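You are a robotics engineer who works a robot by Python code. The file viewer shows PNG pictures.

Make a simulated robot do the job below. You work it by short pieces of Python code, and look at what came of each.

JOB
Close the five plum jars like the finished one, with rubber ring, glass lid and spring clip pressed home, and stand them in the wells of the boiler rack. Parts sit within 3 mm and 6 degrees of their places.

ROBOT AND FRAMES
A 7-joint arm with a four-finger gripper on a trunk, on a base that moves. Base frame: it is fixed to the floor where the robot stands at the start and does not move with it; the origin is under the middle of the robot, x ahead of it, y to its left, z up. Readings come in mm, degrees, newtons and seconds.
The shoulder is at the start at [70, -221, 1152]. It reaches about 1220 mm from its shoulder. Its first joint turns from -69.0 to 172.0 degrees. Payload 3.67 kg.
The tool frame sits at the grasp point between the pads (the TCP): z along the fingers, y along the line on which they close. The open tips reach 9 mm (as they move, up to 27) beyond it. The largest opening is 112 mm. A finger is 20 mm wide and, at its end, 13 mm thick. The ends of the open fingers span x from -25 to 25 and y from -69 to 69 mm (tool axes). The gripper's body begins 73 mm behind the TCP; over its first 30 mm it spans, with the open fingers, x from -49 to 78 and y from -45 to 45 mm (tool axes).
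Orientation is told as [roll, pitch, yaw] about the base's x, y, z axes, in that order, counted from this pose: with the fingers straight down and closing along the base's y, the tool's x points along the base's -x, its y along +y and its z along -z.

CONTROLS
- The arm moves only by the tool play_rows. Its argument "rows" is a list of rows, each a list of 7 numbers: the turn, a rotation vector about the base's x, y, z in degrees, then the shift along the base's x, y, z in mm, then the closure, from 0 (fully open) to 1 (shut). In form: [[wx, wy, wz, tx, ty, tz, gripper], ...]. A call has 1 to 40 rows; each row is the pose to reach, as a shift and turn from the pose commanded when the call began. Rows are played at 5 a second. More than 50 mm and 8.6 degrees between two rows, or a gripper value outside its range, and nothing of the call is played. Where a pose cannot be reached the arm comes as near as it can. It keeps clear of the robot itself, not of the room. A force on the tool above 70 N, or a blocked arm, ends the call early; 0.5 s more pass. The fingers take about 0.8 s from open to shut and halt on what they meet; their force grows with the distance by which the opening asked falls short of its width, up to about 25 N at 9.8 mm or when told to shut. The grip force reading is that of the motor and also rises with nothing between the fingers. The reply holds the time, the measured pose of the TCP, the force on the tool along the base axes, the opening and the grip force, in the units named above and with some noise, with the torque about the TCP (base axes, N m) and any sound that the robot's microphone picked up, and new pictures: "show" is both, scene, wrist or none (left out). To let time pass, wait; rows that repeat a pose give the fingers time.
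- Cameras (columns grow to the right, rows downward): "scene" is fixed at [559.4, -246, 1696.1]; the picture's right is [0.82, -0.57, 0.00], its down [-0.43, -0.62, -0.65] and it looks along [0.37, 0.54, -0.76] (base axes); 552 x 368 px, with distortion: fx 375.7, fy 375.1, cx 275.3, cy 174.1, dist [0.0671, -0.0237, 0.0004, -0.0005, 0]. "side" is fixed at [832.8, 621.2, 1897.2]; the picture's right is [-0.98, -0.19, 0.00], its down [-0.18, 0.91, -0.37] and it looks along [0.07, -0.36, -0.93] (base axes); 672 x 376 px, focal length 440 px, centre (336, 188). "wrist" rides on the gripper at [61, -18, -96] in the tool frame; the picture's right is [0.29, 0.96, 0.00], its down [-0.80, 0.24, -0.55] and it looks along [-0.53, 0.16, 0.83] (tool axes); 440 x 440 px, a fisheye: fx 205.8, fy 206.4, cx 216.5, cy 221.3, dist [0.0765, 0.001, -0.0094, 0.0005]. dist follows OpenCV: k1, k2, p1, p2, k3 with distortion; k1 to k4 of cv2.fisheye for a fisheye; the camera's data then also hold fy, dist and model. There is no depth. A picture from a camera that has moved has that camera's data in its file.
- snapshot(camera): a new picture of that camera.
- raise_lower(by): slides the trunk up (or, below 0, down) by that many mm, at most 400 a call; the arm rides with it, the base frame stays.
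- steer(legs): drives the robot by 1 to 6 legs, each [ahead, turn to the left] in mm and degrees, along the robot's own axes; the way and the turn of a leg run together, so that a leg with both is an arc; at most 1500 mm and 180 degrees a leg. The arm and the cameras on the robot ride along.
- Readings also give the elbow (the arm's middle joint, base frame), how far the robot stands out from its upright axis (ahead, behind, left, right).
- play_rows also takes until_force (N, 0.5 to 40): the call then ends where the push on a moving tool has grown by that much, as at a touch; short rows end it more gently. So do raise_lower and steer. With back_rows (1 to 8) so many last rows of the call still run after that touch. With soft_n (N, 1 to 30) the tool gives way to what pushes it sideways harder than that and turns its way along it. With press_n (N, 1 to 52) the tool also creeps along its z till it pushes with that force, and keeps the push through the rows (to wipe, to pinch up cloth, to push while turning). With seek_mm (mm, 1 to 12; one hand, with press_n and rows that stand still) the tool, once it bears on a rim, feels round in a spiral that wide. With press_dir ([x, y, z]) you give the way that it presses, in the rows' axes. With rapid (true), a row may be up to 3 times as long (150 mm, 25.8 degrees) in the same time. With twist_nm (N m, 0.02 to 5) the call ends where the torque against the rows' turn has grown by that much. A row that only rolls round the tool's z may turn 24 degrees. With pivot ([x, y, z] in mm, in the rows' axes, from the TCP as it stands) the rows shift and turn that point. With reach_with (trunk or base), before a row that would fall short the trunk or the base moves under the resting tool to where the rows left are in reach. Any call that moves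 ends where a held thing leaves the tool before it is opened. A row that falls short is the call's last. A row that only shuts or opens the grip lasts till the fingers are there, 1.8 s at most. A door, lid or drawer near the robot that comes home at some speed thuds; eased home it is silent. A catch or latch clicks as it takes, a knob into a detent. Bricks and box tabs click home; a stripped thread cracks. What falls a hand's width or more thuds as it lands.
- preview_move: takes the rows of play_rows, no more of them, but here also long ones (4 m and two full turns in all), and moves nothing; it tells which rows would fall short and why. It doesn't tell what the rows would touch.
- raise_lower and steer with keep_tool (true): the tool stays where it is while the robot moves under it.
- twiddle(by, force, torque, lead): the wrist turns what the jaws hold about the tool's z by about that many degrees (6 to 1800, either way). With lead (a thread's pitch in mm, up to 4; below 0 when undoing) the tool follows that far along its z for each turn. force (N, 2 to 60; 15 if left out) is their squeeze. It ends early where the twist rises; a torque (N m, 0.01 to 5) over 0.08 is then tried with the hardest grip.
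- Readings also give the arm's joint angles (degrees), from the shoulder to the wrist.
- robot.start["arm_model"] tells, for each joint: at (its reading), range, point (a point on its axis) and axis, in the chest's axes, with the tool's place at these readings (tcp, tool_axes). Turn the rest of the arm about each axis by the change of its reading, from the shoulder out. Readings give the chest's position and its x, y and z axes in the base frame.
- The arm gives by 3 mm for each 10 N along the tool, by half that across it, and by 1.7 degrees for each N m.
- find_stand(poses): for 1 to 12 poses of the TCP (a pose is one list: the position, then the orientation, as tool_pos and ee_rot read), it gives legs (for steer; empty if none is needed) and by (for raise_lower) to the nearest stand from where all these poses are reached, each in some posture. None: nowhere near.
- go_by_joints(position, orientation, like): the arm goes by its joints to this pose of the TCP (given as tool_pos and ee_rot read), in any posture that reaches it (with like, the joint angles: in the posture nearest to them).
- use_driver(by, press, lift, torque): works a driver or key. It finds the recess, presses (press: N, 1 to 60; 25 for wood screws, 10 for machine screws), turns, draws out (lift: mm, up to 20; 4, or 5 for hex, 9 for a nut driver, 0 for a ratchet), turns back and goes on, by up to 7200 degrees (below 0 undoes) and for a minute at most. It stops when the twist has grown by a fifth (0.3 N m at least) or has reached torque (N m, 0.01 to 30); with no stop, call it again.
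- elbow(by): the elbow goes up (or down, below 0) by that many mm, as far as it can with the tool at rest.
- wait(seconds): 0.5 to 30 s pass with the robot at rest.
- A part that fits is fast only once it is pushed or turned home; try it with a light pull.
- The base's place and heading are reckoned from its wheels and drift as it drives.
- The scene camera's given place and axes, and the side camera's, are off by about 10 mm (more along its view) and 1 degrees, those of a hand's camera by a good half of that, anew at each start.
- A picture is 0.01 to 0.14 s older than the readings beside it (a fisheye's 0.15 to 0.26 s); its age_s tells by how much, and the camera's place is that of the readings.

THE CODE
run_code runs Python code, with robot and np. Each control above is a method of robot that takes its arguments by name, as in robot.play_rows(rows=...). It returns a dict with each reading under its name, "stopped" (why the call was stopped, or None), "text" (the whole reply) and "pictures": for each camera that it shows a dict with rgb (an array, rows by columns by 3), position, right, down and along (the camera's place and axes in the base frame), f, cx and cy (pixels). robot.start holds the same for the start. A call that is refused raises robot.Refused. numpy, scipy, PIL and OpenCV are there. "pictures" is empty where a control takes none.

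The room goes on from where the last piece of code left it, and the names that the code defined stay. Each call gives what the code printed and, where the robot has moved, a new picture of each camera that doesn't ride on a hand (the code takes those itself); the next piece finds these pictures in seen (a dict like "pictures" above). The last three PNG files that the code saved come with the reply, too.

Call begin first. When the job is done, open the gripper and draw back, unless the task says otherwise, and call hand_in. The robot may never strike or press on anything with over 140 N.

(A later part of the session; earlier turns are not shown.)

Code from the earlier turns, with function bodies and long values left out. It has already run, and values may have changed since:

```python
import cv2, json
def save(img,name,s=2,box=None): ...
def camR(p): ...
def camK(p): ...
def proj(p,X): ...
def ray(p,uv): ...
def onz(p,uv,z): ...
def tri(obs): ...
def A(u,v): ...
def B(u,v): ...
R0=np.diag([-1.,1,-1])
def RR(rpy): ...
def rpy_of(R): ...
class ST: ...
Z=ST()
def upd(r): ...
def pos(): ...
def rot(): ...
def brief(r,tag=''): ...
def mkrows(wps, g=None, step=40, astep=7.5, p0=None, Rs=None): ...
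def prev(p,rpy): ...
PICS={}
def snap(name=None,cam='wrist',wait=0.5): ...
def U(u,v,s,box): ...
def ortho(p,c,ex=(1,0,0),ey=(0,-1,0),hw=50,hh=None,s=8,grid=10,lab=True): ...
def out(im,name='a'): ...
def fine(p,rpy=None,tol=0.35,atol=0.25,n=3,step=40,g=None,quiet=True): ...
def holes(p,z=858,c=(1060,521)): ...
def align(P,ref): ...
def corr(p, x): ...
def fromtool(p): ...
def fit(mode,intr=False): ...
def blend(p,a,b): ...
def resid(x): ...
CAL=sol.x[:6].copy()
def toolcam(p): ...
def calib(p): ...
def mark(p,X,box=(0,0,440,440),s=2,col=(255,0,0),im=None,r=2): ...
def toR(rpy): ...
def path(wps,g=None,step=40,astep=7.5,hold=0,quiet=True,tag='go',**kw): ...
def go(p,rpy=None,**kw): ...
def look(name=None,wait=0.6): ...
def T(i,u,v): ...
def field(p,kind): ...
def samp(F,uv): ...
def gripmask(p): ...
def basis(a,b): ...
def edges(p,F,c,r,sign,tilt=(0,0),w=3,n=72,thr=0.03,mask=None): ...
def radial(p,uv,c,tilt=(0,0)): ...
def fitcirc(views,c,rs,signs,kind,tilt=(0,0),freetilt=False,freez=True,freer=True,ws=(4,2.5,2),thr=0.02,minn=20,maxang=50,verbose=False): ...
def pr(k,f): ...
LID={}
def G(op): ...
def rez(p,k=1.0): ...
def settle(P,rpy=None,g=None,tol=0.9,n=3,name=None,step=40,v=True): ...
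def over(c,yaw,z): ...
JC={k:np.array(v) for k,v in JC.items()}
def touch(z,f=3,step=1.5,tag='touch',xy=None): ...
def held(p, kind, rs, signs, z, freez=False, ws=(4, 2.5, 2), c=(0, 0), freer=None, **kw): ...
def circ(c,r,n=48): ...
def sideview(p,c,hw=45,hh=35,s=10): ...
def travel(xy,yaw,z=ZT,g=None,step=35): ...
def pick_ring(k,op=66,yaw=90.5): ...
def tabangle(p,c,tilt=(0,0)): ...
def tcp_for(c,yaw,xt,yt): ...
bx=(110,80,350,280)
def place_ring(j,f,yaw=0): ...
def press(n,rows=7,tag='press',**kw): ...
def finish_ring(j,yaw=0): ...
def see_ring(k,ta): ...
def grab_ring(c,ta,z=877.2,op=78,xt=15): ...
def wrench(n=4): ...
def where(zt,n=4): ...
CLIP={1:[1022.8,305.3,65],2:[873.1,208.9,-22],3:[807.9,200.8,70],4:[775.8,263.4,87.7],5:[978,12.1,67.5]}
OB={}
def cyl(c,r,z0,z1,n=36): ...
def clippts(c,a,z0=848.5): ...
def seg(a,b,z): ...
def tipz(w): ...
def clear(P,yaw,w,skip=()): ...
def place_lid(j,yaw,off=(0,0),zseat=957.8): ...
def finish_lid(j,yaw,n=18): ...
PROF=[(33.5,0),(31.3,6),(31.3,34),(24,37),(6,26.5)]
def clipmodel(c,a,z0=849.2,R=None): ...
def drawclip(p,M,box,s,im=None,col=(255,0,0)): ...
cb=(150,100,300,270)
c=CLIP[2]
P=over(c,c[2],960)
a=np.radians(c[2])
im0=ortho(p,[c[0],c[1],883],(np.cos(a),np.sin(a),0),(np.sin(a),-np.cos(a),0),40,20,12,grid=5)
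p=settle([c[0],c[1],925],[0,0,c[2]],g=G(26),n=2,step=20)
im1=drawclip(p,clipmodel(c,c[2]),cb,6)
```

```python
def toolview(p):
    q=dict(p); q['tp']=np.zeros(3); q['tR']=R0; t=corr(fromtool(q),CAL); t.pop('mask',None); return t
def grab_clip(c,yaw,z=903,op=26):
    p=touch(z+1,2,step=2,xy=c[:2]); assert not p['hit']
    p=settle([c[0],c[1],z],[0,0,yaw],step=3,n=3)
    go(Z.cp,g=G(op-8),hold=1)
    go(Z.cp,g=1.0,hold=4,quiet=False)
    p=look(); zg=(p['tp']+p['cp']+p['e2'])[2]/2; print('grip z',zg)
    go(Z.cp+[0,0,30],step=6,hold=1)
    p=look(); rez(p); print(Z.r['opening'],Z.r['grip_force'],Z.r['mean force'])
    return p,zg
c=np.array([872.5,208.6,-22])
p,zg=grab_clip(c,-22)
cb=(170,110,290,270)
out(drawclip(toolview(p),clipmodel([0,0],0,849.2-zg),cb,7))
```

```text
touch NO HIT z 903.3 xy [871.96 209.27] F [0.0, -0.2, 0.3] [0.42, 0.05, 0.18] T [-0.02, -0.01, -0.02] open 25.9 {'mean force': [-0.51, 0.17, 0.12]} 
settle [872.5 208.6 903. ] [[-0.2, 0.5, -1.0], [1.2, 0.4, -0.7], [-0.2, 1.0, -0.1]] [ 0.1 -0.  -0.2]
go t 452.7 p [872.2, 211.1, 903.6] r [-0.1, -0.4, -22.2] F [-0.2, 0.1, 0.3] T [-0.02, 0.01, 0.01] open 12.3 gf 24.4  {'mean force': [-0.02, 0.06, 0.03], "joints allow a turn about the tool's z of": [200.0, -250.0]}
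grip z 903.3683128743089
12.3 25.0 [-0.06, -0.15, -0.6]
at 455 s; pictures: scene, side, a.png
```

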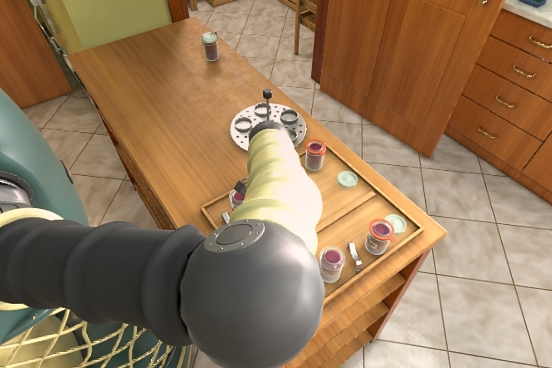

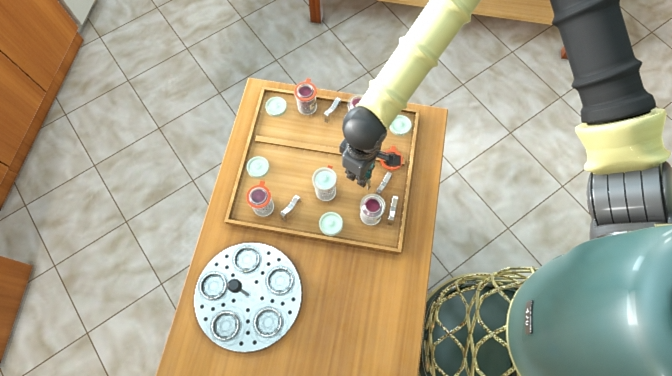

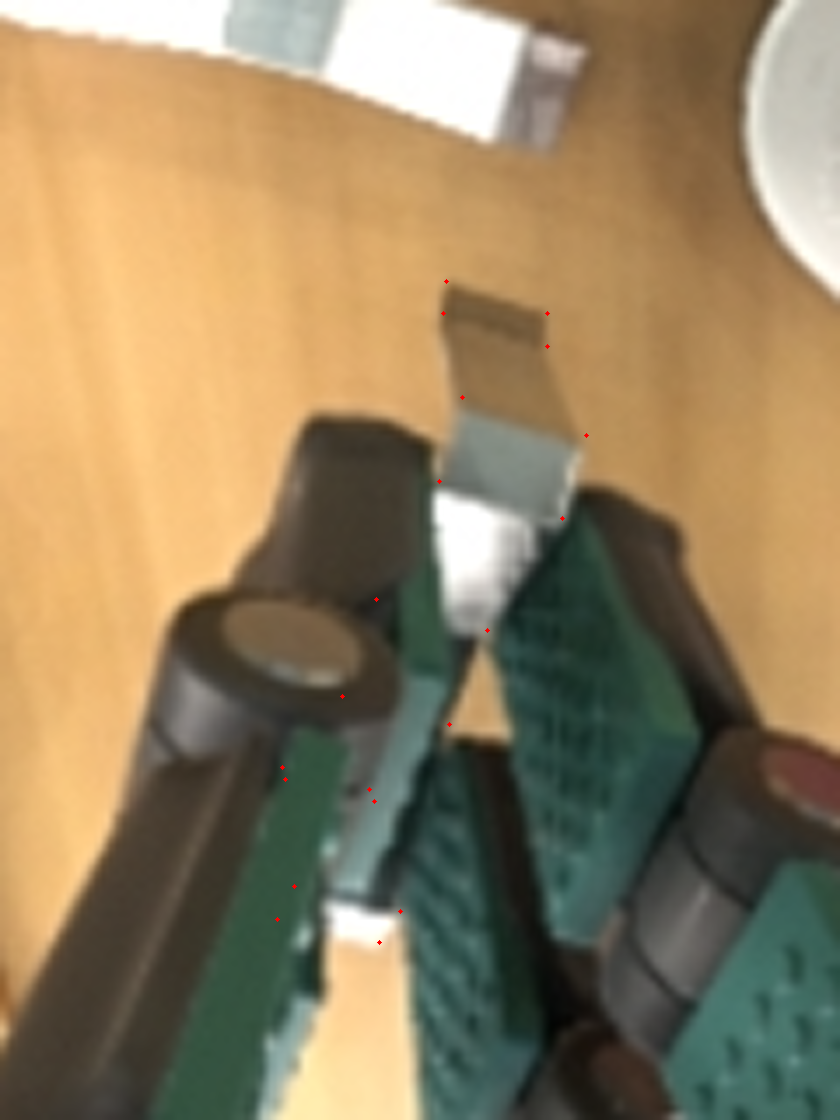

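```python
travel(JC['D'],-13,z=1030,step=30)
p=settle([*JC['D'],1012],[0,0,-13],n=2)
print('tab',tabangle(p,np.r_[JC['D'],929]))
cb=(150,90,310,250)
im=mark(p,np.vstack([circ([*JC['D'],941.5],29.2),circ([*JC['D'],929],29.2)]),cb,6,(0,0,255),r=1)
out(im)
```

```text
settle [ 949.4  241.2 1012. ] [[-1.4, -0.2, 3.0], [0.7, -0.8, -0.7]] [-0.1 -0.1 -0. ]
tab (np.float64(-100.0), np.float64(20.5))
at 461 s; pictures: scene, side, a.png
```

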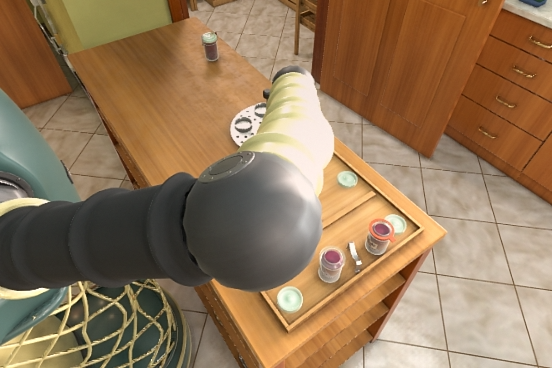

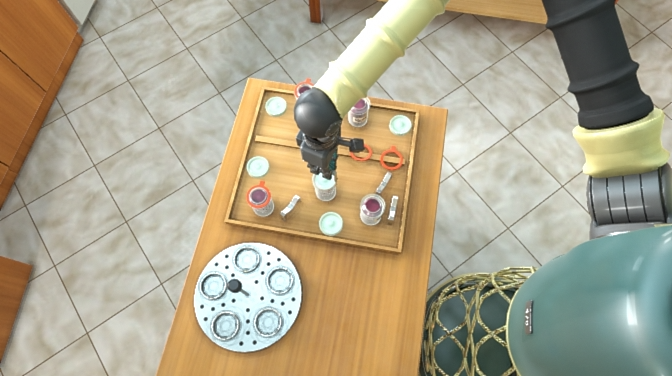

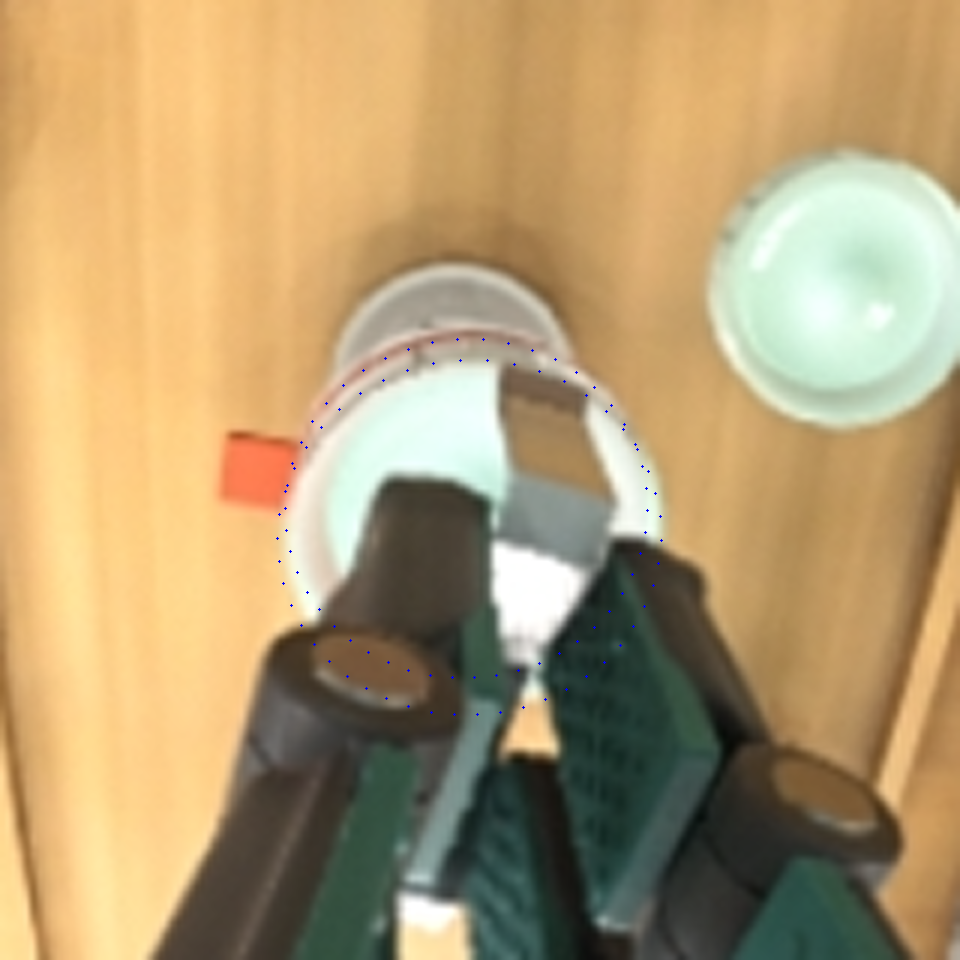

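```python
xy=JC['D']+[-0.9,0.1]
p=settle([*xy,1001],[0,0,-10],step=5,tol=0.8,n=4)
p=touch(966,4,step=1)
im=mark(p,np.vstack([circ([*JC['D'],941.5],29.2),circ([*JC['D'],929],29.2)]),(150,110,310,270),6,(0,0,255),r=1)
out(im)
```

```text
settle [ 948.5  241.3 1001. ] [[2.3, 0.0, 0.6], [1.7, 0.2, -1.6], [-1.0, -0.3, 0.6], [-0.5, -0.7, -0.4]] [ 0.2  0.2 -0.2]
touch hit z 970.3 xy [948.84 241.13] F [0.8, 0.6, 1.4] [0.64, 1.02, 0.58] T [-0.03, -0.14, 0.04] open 12.3 {'heard': 'snap'} stopped in row 35: the force on the tool changed by as much
at 474 s; pictures: scene, side, a.png
```

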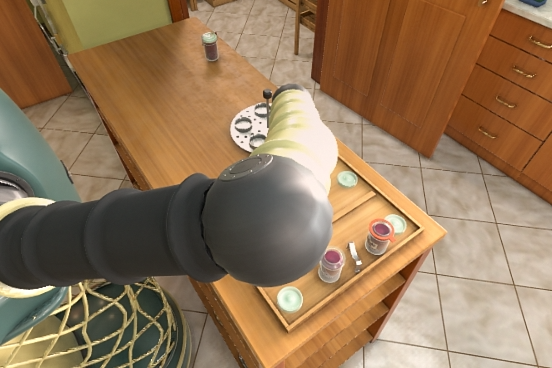

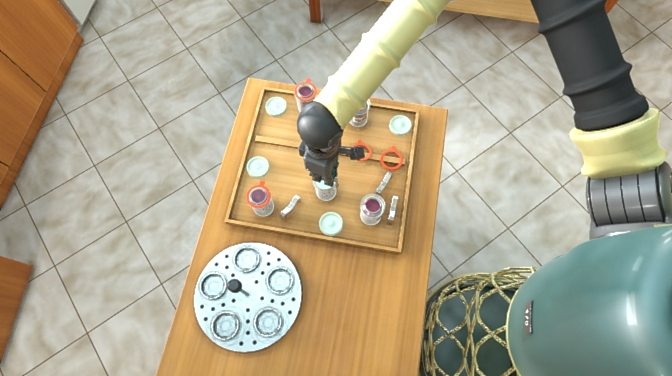

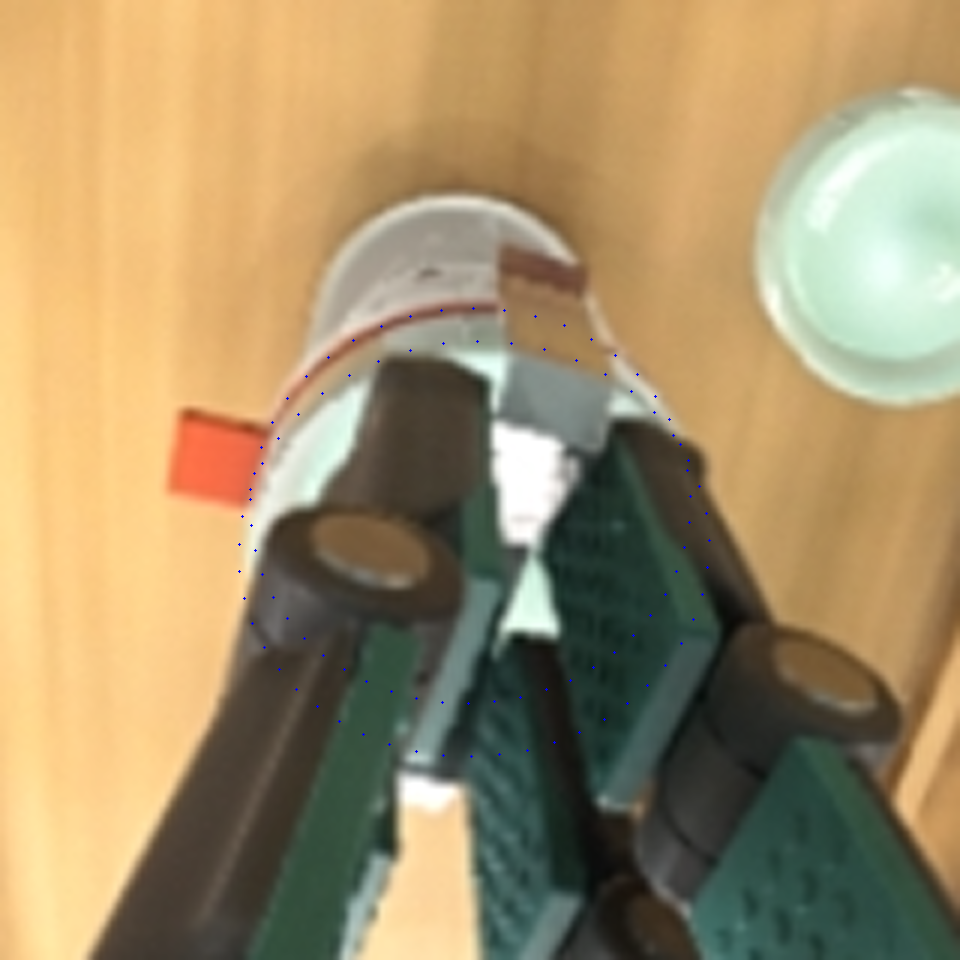

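```python
press(14,rows=6)
z0=pos()[2]
go([*Z.cp[:2],z0+3],step=2,hold=2); 
for i in range(4):
    p=look(); print((p['tp']+p['cp']+p['e2'])/2,Z.r['mean force'],Z.r['torque'],Z.r['opening'])
    if Z.r['mean force'][2]<-1.2: break
    r=go(Z.cp+[0,0,1.5],step=1,hold=2,quiet=False)
save(p,'a',6,(150,110,310,270))
```

```text
press t 475.7 p [949.5, 241.7, 970.4] r [-0.2, -0.2, -10.1] F [-2.0, -0.3, 14.6] T [-0.03, -0.14, 0.02] open 12.3 gf 24.8  {'mean force': [-1.01, 0.05, 12.39], "joints allow a turn about the tool's z of": [190.0, -240.0]}
[948.87 240.25 970.11] [-0.53, 0.55, -2.04] [0.05, -0.01, 0.0] 12.3
at 478 s; pictures: scene, side, a.png
```

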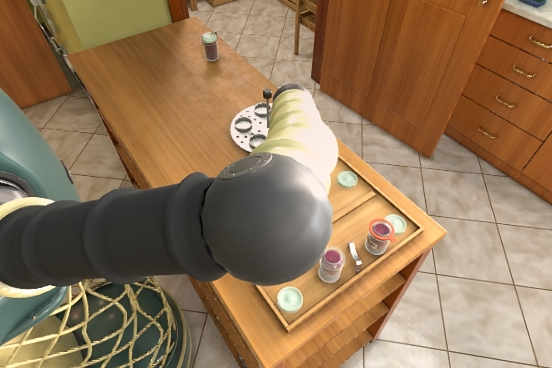

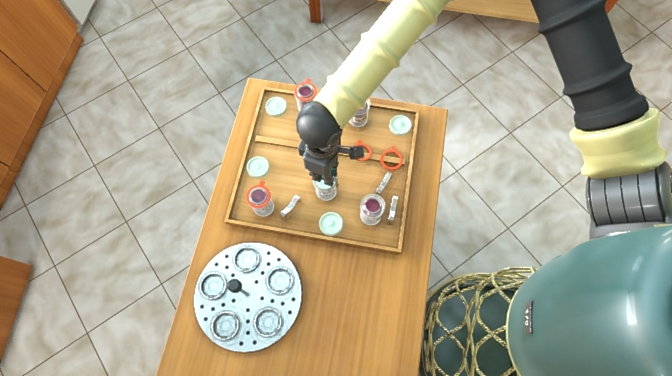

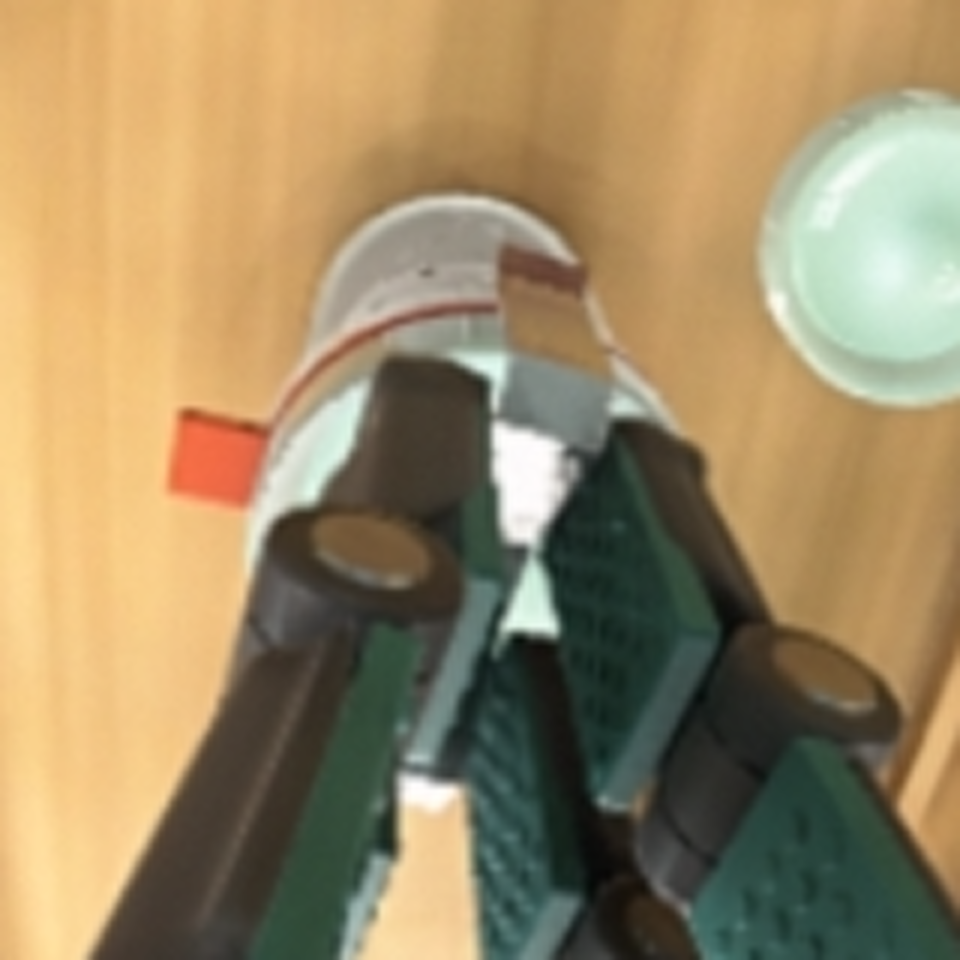

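```python
rez(p)
go(Z.cp+[0,0,7],step=1.5,hold=2,quiet=False); F,T=wrench(3); print(F,T,pos())
p=look(); save(p,'b',6,(150,110,310,270))
out(np.hstack([ortho(toolcam(PICS[n]),[26,0,-25],(0,1,0),(0,0,1),70,60,5) for n in('g8','g4')]))
```

```text
go t 479.1 p [949.6, 239.7, 976.8] r [-0.2, 0.2, -10.0] F [0.0, -0.1, -3.3] T [0.01, 0.0, 0.0] open 12.3 gf 25.3  {'mean force': [-0.53, 0.06, -2.97], "joints allow a turn about the tool's z of": [190.0, -240.0]}
[ 0.03 -0.28 -3.11] [-0.02  0.01 -0.01] [947.5 239.9 978.6]
at 481 s; pictures: scene, side, b.png, a.png
```

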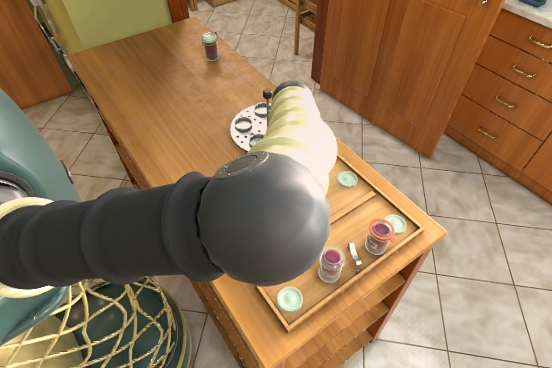

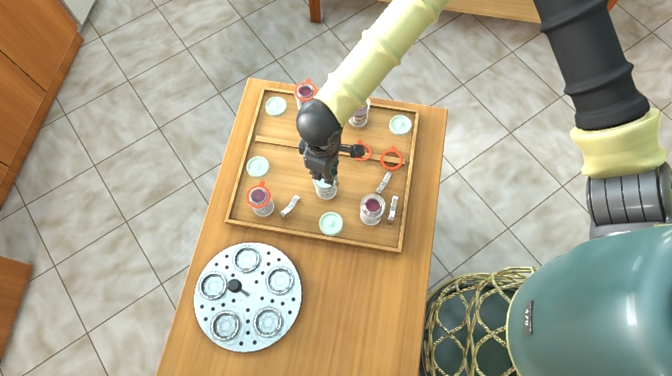

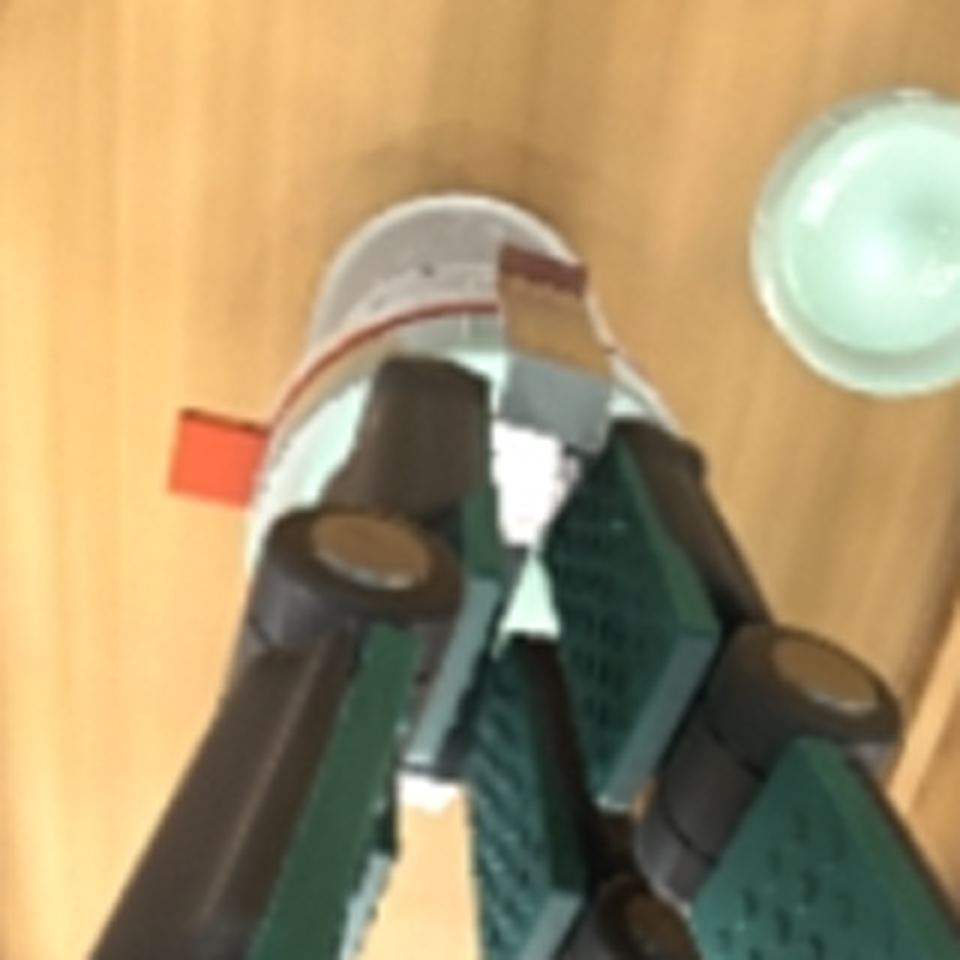

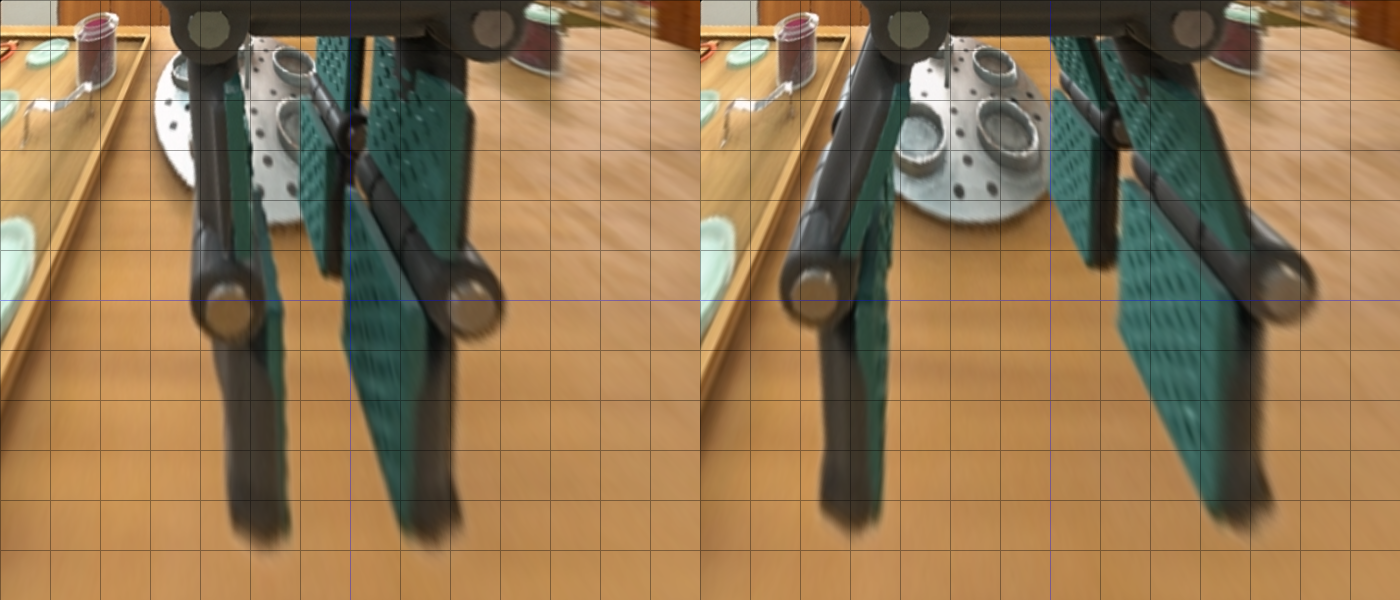

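```python
PARK={}
def park(j,xy,yaw,zt,ztab=840.5):
    # zt: TCP height at which the jar stood in the tray
    go([*Z.cp[:2],zt+60],step=12)
    go([*xy,zt+60],[0,0,yaw],step=18,astep=4,hold=1); rez(look())
    zs=zt-849.2+ztab
    go([*xy,zs+10],step=12,hold=1); rez(look())
    p=touch(zs-6,4,step=1); assert p['hit'] and abs(p['z']-zs)<4
    go(Z.cp,g=G(30),hold=3)
    go(Z.cp+[0,0,40],step=8,hold=1)
    p2=look(); rez(p2); PARK[j]=dict(xy=np.array(xy,float),yaw=yaw,z=p['z'])
    return p2
p=park('D',[870,470],0,970.2)
go([870,470,1020],g=0); go([845,470,1000],[0,-35,0],hold=1,step=20) if False else None
save(p,'a',5,(130,80,320,270))
```

```text
touch hit z 961.7 xy [870.06 469.65] F [0.2, -0.3, -3.0] [-0.33, -0.23, -2.42] T [0.0, 0.01, 0.0] open 12.3 {} stopped in row 12: the force on the tool changed by as much
at 496 s; pictures: scene, side, a.png
```

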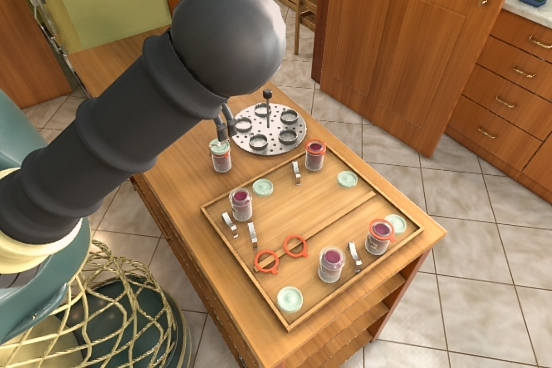

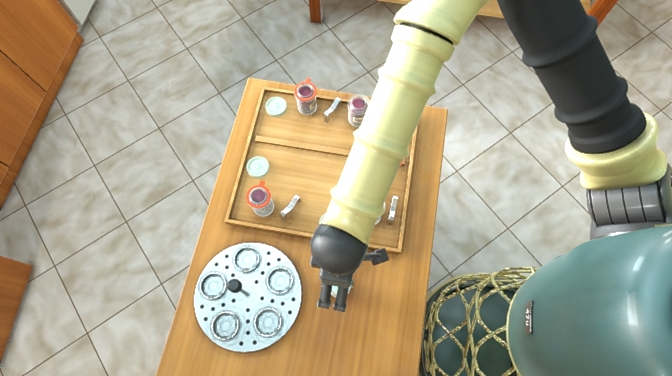

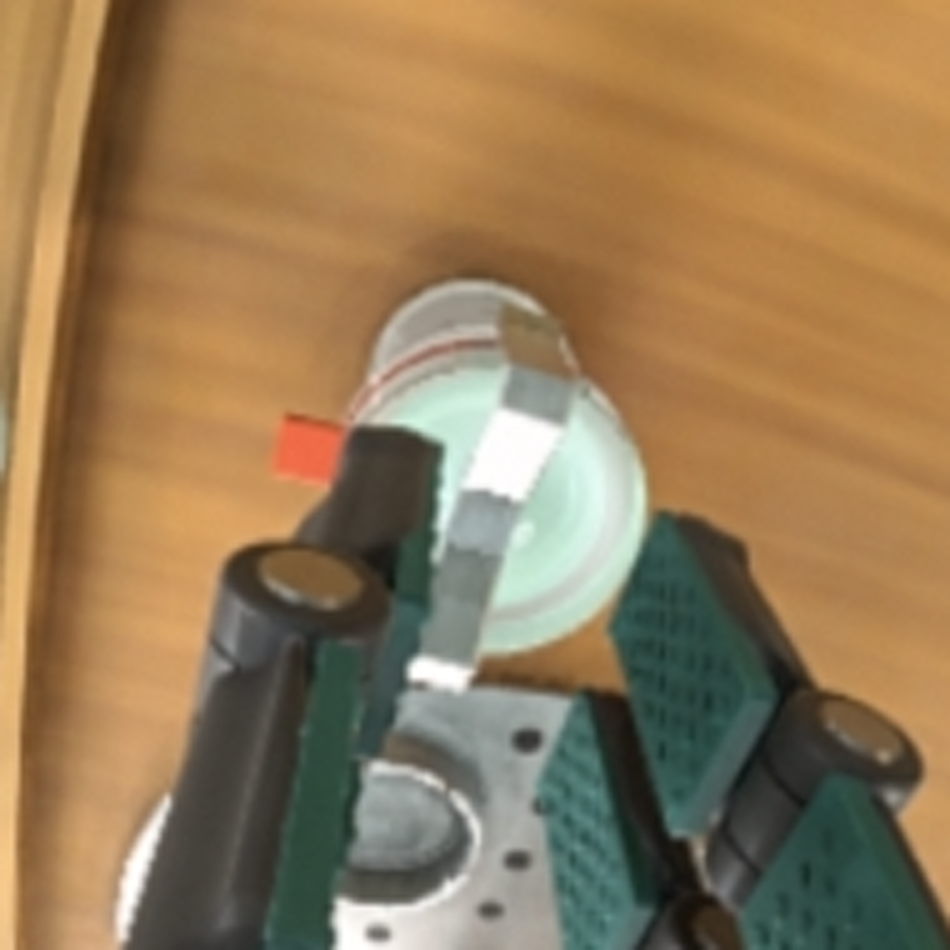

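```python
go([880,540,1020],[0,-20,-90],step=25)
go([892,535,950],[0,-50,-90],hold=1,step=20)
p=look('Dside'); print(p['position'],Z.r['elbow'])
im1=sideview(p,[870,470,910],50,45,8)
im2=sideview(F_[2] if 'F_' in globals() else calib(PICS['f3']),[1126.5,1010.2,906],50,45,8)
out(np.hstack([im1,im2]))
go([880,540,1030],[0,-10,-80],step=25)
```

```text
[862.59 658.64 967.14] [750.6, 443.8, 1474.2]
at 504 s; pictures: scene, side, a.png
```

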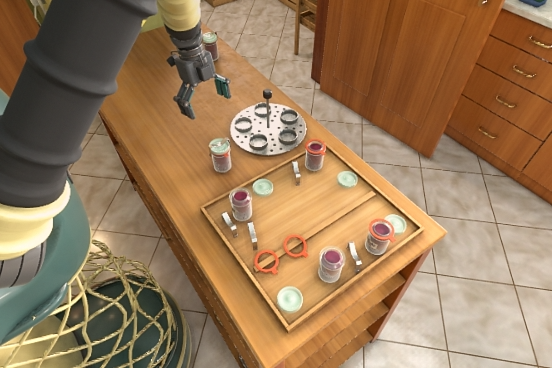

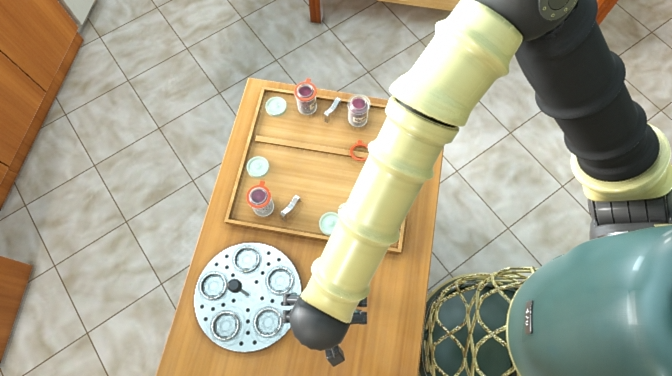

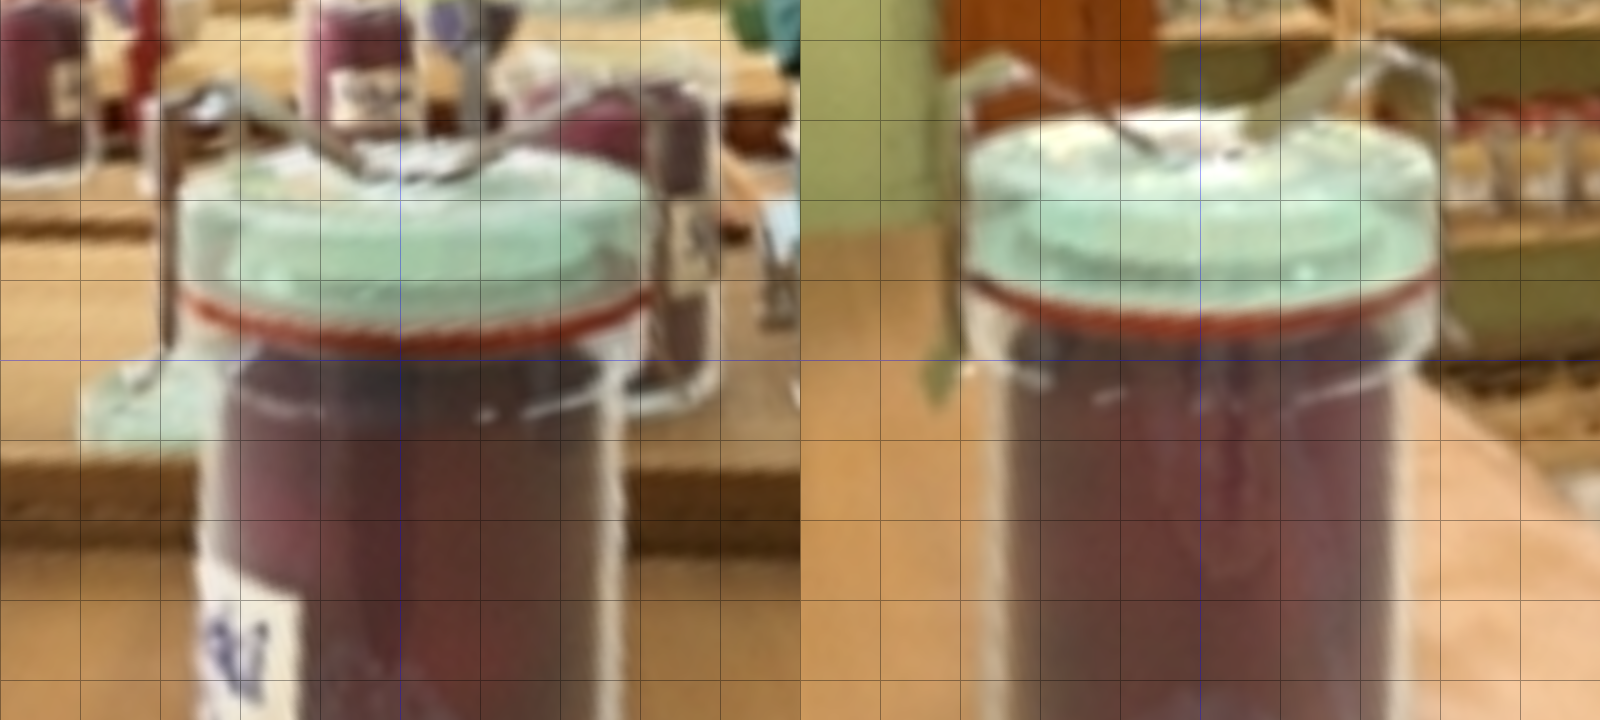

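```python
OB.pop('jarD'); OB.pop('clip2')
def clear(P,yaw,w,skip=()):
    R=RR([0,0,yaw]); tz=tipz(w); h=w/2
    boxes=[((-25,h,tz-30),(25,h+14,tz)),((-26,h,tz-42),(26,h+17,tz-30)),((-27,min(h,15),-73),(27,max(h+21,33),tz-42))]
    boxes+=[((a[0],-b[1],a[2]),(b[0],-a[1],b[2])) for a,b in boxes]+[((-49,-46,-200),(78,46,-73)),((40,-55,-130),(100,5,-75))]
    best=(1e9,None)
    for k,X in OB.items():
        if k in skip: continue
        Y=(X-P)@R
        for a,b in boxes:
            d=np.linalg.norm(np.maximum(0,np.maximum(np.array(a)-Y,Y-np.array(b))),axis=1).min()
            if d<best[0]: best=(round(float(d),1),k)
    return best
def see_lid(k,yaw,op=68):
    c=LID[k]['c']
    travel(c[:2],yaw,z=1000,g=G(op)); rez(look())
    p=settle([c[0],c[1],905],[0,0,yaw],n=2,step=25)
    f=fitcirc([p],[c[0],c[1],856.5],[30.3],[-1],'mint',freez=False); pr('lid',f)
    assert np.linalg.norm(f['c'][:2]-c[:2])<3
    return (f['c'][:2]+c[:2])/2,p
def grab_lid(xy,yaw,z=877.2):
    p=settle([*xy,893],[0,0,yaw],step=8,n=2)
    p=touch(z+.5,3,step=1.5); assert not p['hit'] or p['z']<z+1.5
    p=settle([*xy,z],[0,0,yaw],step=3,n=2)
    go(Z.cp,g=G(50),hold=4,quiet=False)
    p=look(); zg=(p['tp']+p['cp']+p['e2'])[2]/2; print('grip z',zg)
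    go(Z.cp+[0,0,30],step=6,hold=1)
    p=look(); rez(p); print(Z.r['opening'],Z.r['grip_force'],Z.r['mean force'])
    f,t=held(p,'mint',[30.8],[-1],zg-857.2); pr('held',f)
    save(p,'b',4,(140,130,320,290))
    assert 55.5<Z.r['opening']<59.5
    return zg,f
xy,p=see_lid('C',0.5)
zg,f=grab_lid(xy,0.5)
```

```text
settle [1135.2  208.9  905. ] [[-1.1, 1.3, -1.6], [-0.1, -0.9, 0.8]] [ 0.1  0.3 -0.2]
lid {'c': array([1136.19,  209.23,  856.5 ]), 'tilt': array([0., 0.]), 'r': array([30.67]), 'nv': 1, 'n': 72, 'res': 0.61}
settle [1135.69  209.07  893.  ] [[-1.4, 0.5, 1.4], [0.5, -0.8, -0.7]] [-0.2 -0.1 -0.2]
touch NO HIT z 878.6 xy [1136.95  209.22] F [0.8, -0.3, -1.2] [0.11, -0.11, -0.26] T [0.0, -0.01, 0.02] open 68.0 {'mean force': [0.01, -0.28, -0.26]} 
settle [1135.69  209.07  877.2 ] [[1.3, 1.8, 0.7], [-1.0, -0.4, -1.0]] [-0.1 -0.1  0.4]
go t 520.1 p [1134.8, 208.5, 875.7] r [-0.1, -0.1, 0.4] F [-0.7, 1.3, 0.3] T [0.03, 0.0, 0.0] open 56.6 gf 15.6  {'mean force': [-0.37, 0.15, 0.75], "joints allow a turn about the tool's z of": [210.0, -210.0]}
grip z 876.140107959088
56.6 15.4 [0.23, 0.29, -0.6]
held {'c': array([ -0.76,  -0.29, -18.94]), 'tilt': array([0., 0.]), 'r': array([30.83]), 'nv': 1, 'n': 44, 'res': 0.28}
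at 523 s; pictures: scene, side, b.png
```

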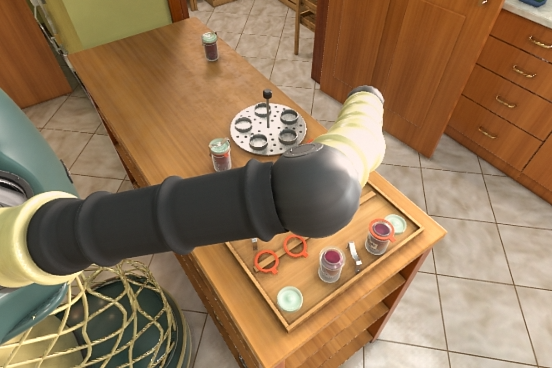

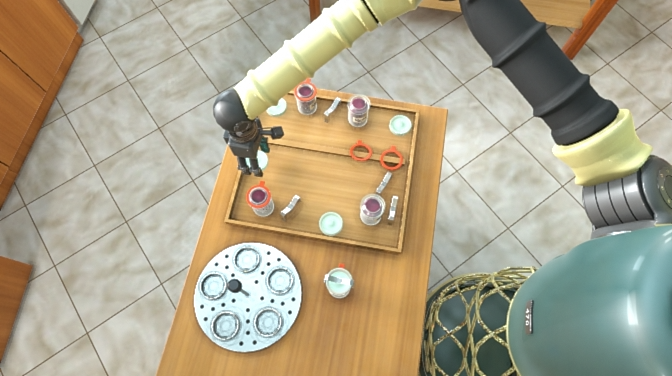

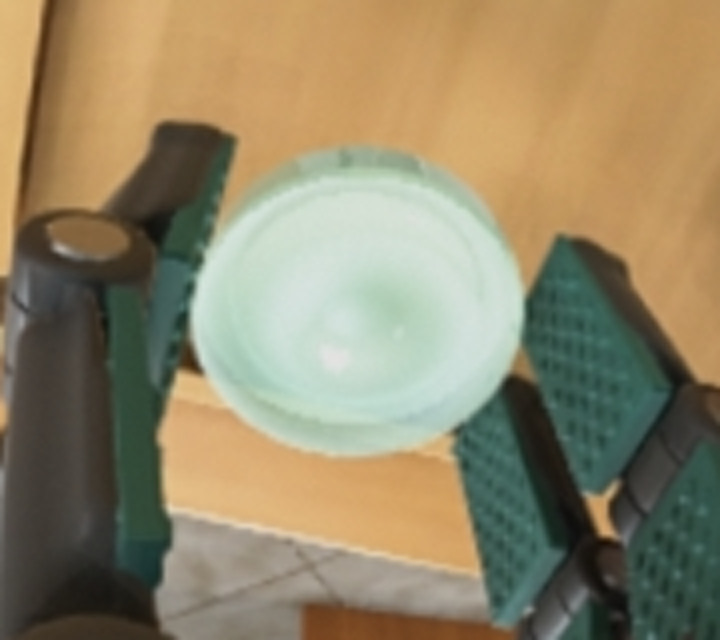

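```python
JC['C']=np.array([1094.2,311.5])
p=place_lid('C',60,zseat=957.2)
go(Z.cp+[0,0,-2],hold=2); where(27)
```

```text
settle [1094.2  311.5  965.2] [[1.1, 0.9, -0.8], [-0.1, 0.5, 1.2], [0.4, -0.7, 0.6], [0.9, 1.1, -0.6]] [ 0.1 -0.1 -0. ]
touch hit z 957.8 xy [1095.08  311.05] F [0.7, -0.3, 1.4] [1.05, -0.07, 1.17] T [0.0, -0.02, 0.02] open 56.6 {} stopped in row 11: the force on the tool changed by as much 
F [ 1.63 -0.9   5.05] T [-77.5 -27.5  30. ] contact rel TCP -3.3 -10.5 pos [1094.7, 311.4, 957.5]
at 538 s; pictures: scene, side, a.png
```

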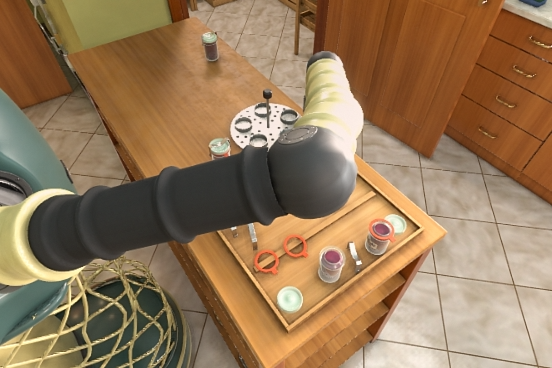

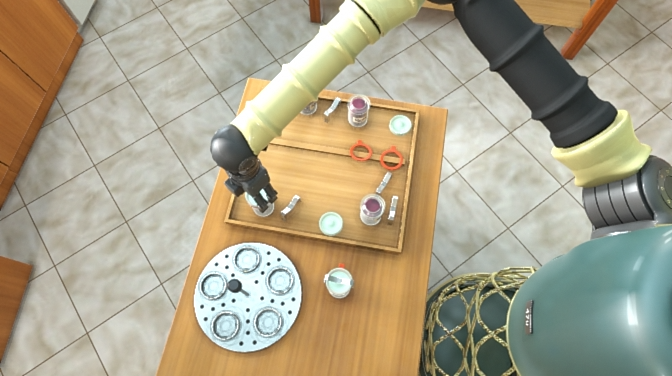

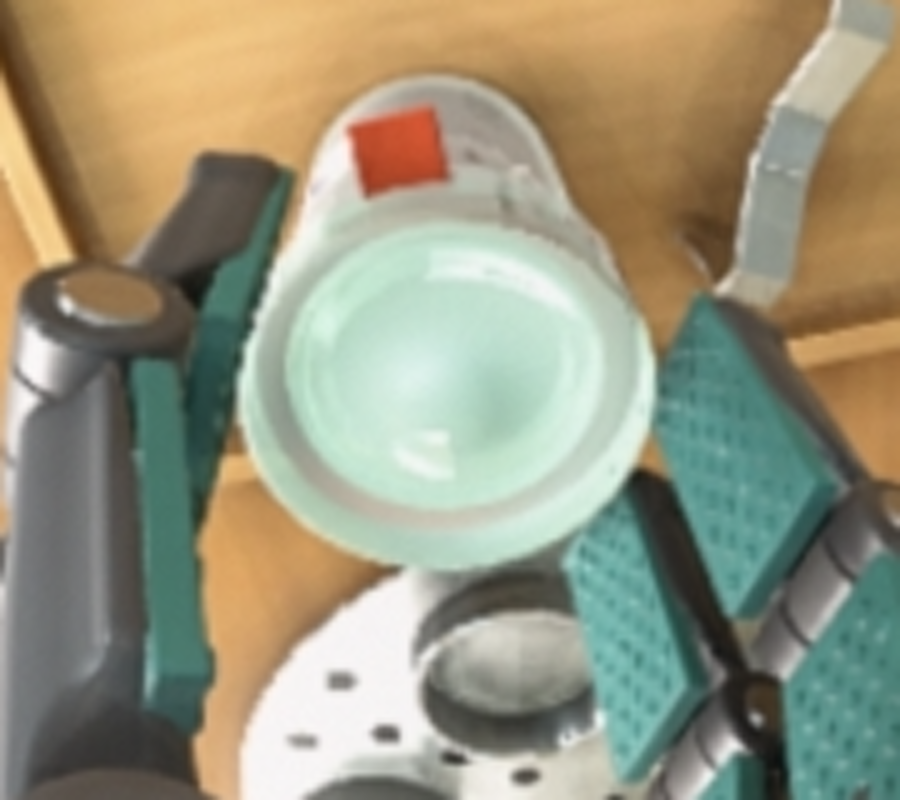

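```python
out(finish_lid('C',60),'a')
OB.pop('lidC'); OB['jarC']=np.vstack([cyl(JC['C'],26.5,849,918),cyl(JC['C'],30,918,943)])
def see_clip(k,yaw=None):
    c=CLIP[k]; yaw=c[2] if yaw is None else yaw
    print('clearance',clear(np.r_[c[:2],903],yaw,24,['clip%d'%k]))
    P=over(c,yaw,985)
    travel(P[:2],yaw,z=1000,g=G(60)); rez(look())
    p=settle(P,[0,0,yaw],n=1)
    a=np.radians(c[2]); im0=ortho(p,[c[0],c[1],883],(np.cos(a),np.sin(a),0),(np.sin(a),-np.cos(a),0),40,20,12,grid=5); print(p['position'])
    return im0
out(see_clip(3),'b')
```

```text
settle [1094.2  311.5  976. ] [[-0.6, 0.2, -0.3]] [-0.3  0.2  0.1]
touch hit z 966.6 xy [1095.09  311.24] F [-0.3, 0.0, 0.8] [0.0, 0.24, 0.86] T [-0.01, 0.01, -0.03] open 42.0 {} stopped in row 12: the force on the tool changed by as much 
lid top 940.4545258666282
press t 548.4 p [1095.3, 311.4, 966.7] r [0.0, 0.1, 60.1] F [-0.5, -1.2, 18.4] T [-0.03, 0.09, 0.0] open 42.4 gf 0.9  {'mean force': [-0.61, -1.23, 15.46], "joints allow a turn about the tool's z of": [250.0, -160.0]}
rez (array([ 3.11, -0.38, -3.22]), array([-0.12,  0.07,  0.06]))
clearance (10.4, 'clip4')
settle [804.43 274.96 985.  ] [[0.1, -0.1, 1.9]] [-0.1 -0.  -0.1]
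[ 807.71  200.82 1091.42]
at 555 s; pictures: scene, side, a.png, b.png
```

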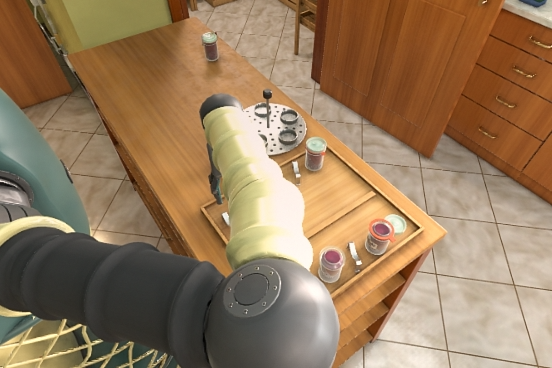

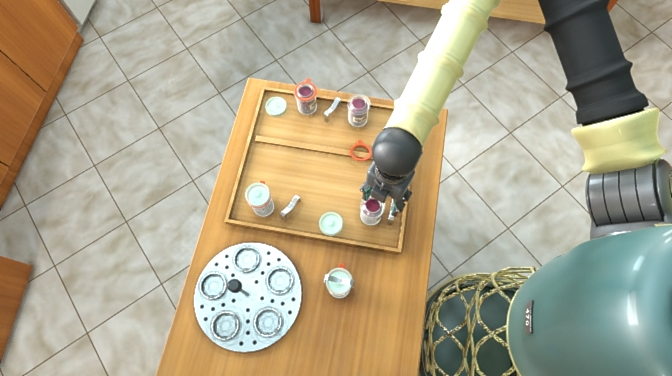

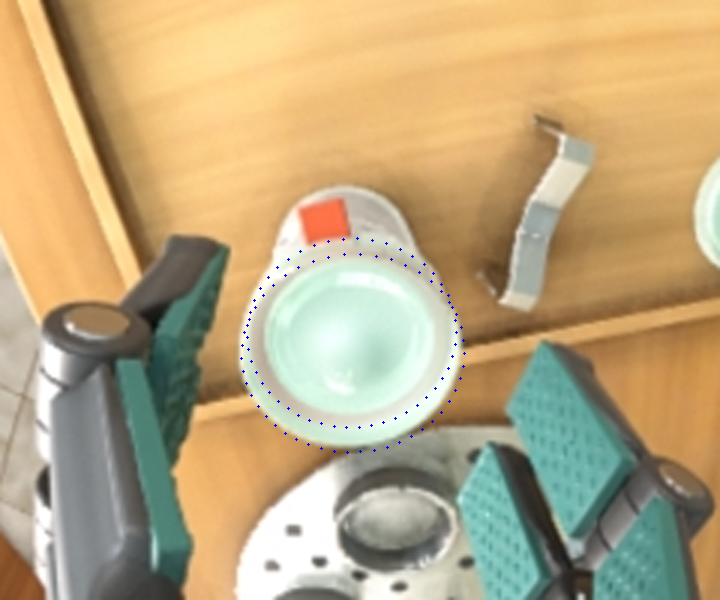

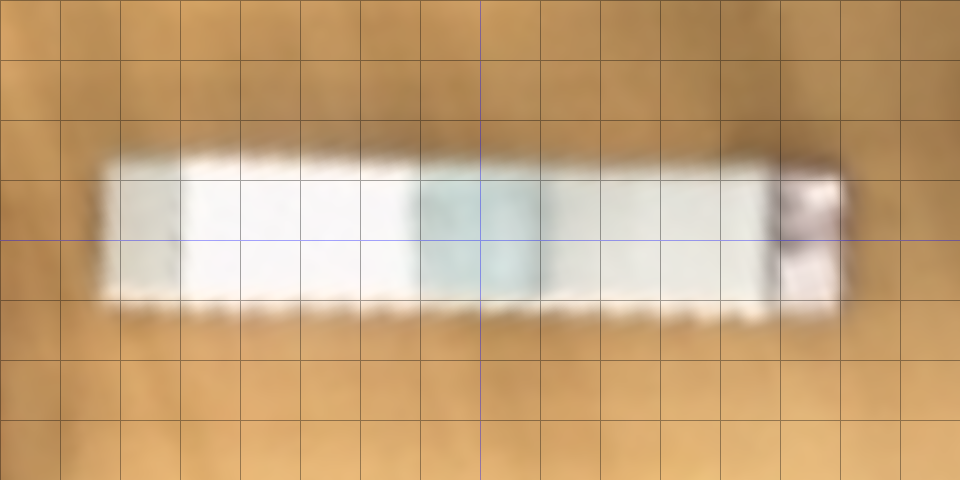

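```python
def adj(k,du,dv,da):
    # du along the clip (picture right), dv picture down, da counter-clockwise
    c=np.array(CLIP[k],float); a=np.radians(c[2])
    return np.r_[c[:2]+du*np.array([np.cos(a),np.sin(a)])+dv*np.array([np.sin(a),-np.cos(a)]),c[2]+da]
def fetch_clip(c,yaw,op=24):
    go([c[0],c[1],985],[0,0,yaw],g=G(op))
    p=settle([c[0],c[1],925],[0,0,yaw],n=3,step=15)
    p,zg=grab_clip(c,yaw,op=op)
    assert 11<Z.r['opening']<14
    out(drawclip(toolview(p),clipmodel([0,0],0,849.2-zg),(170,110,290,270),6),'a')
    return zg
def hover_clip(j,yaw):
    travel(JC[j],yaw,z=1030,step=30)
    p=settle([*JC[j],1012],[0,0,yaw],n=2)
    print('tab',tabangle(p,np.r_[JC[j],929]))
    out(mark(p,np.vstack([circ([*JC[j],941.5],29.2),circ([*JC[j],929],29.2)]),(150,90,310,250),6,(0,0,255),r=1),'b')
c=adj(3,-0.5,0,-0.8)
zg=fetch_clip(c,c[2])
hover_clip('C',-1.5)
```

```text
settle [807.73 200.33 925.  ] [[0.9, 1.9, -0.1], [0.4, -0.7, -1.0], [-0.8, 0.2, 1.3]] [-0.3 -0.1 -0.2]
touch NO HIT z 902.6 xy [806.95 199.63] F [-0.2, -0.6, -0.4] [0.04, -0.1, 0.11] T [0.0, -0.03, 0.01] open 24.1 {'mean force': [0.3, 0.24, -0.09]} 
settle [807.73 200.33 903.  ] [[-0.2, -0.5, -0.6]] [ 0.1 -0.2  0.2]
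go t 567.2 p [808.7, 199.8, 902.9] r [-0.1, -0.3, 69.4] F [0.5, 0.4, -0.5] T [-0.02, 0.03, -0.01] open 12.2 gf 25.0  {'mean force': [0.09, 0.3, 0.35], "joints allow a turn about the tool's z of": [170.0, -160.0]}
grip z 902.6403722826799
12.2 24.9 [0.12, 0.47, -0.36]
settle [1094.2  311.5 1012. ] [[1.1, 0.8, -2.5], [-0.2, -0.6, -0.5]] [ 0.2 -0.2  0. ]
tab (np.float64(-92.0), np.float64(19.5))
at 576 s; pictures: scene, side, a.png, b.png
```

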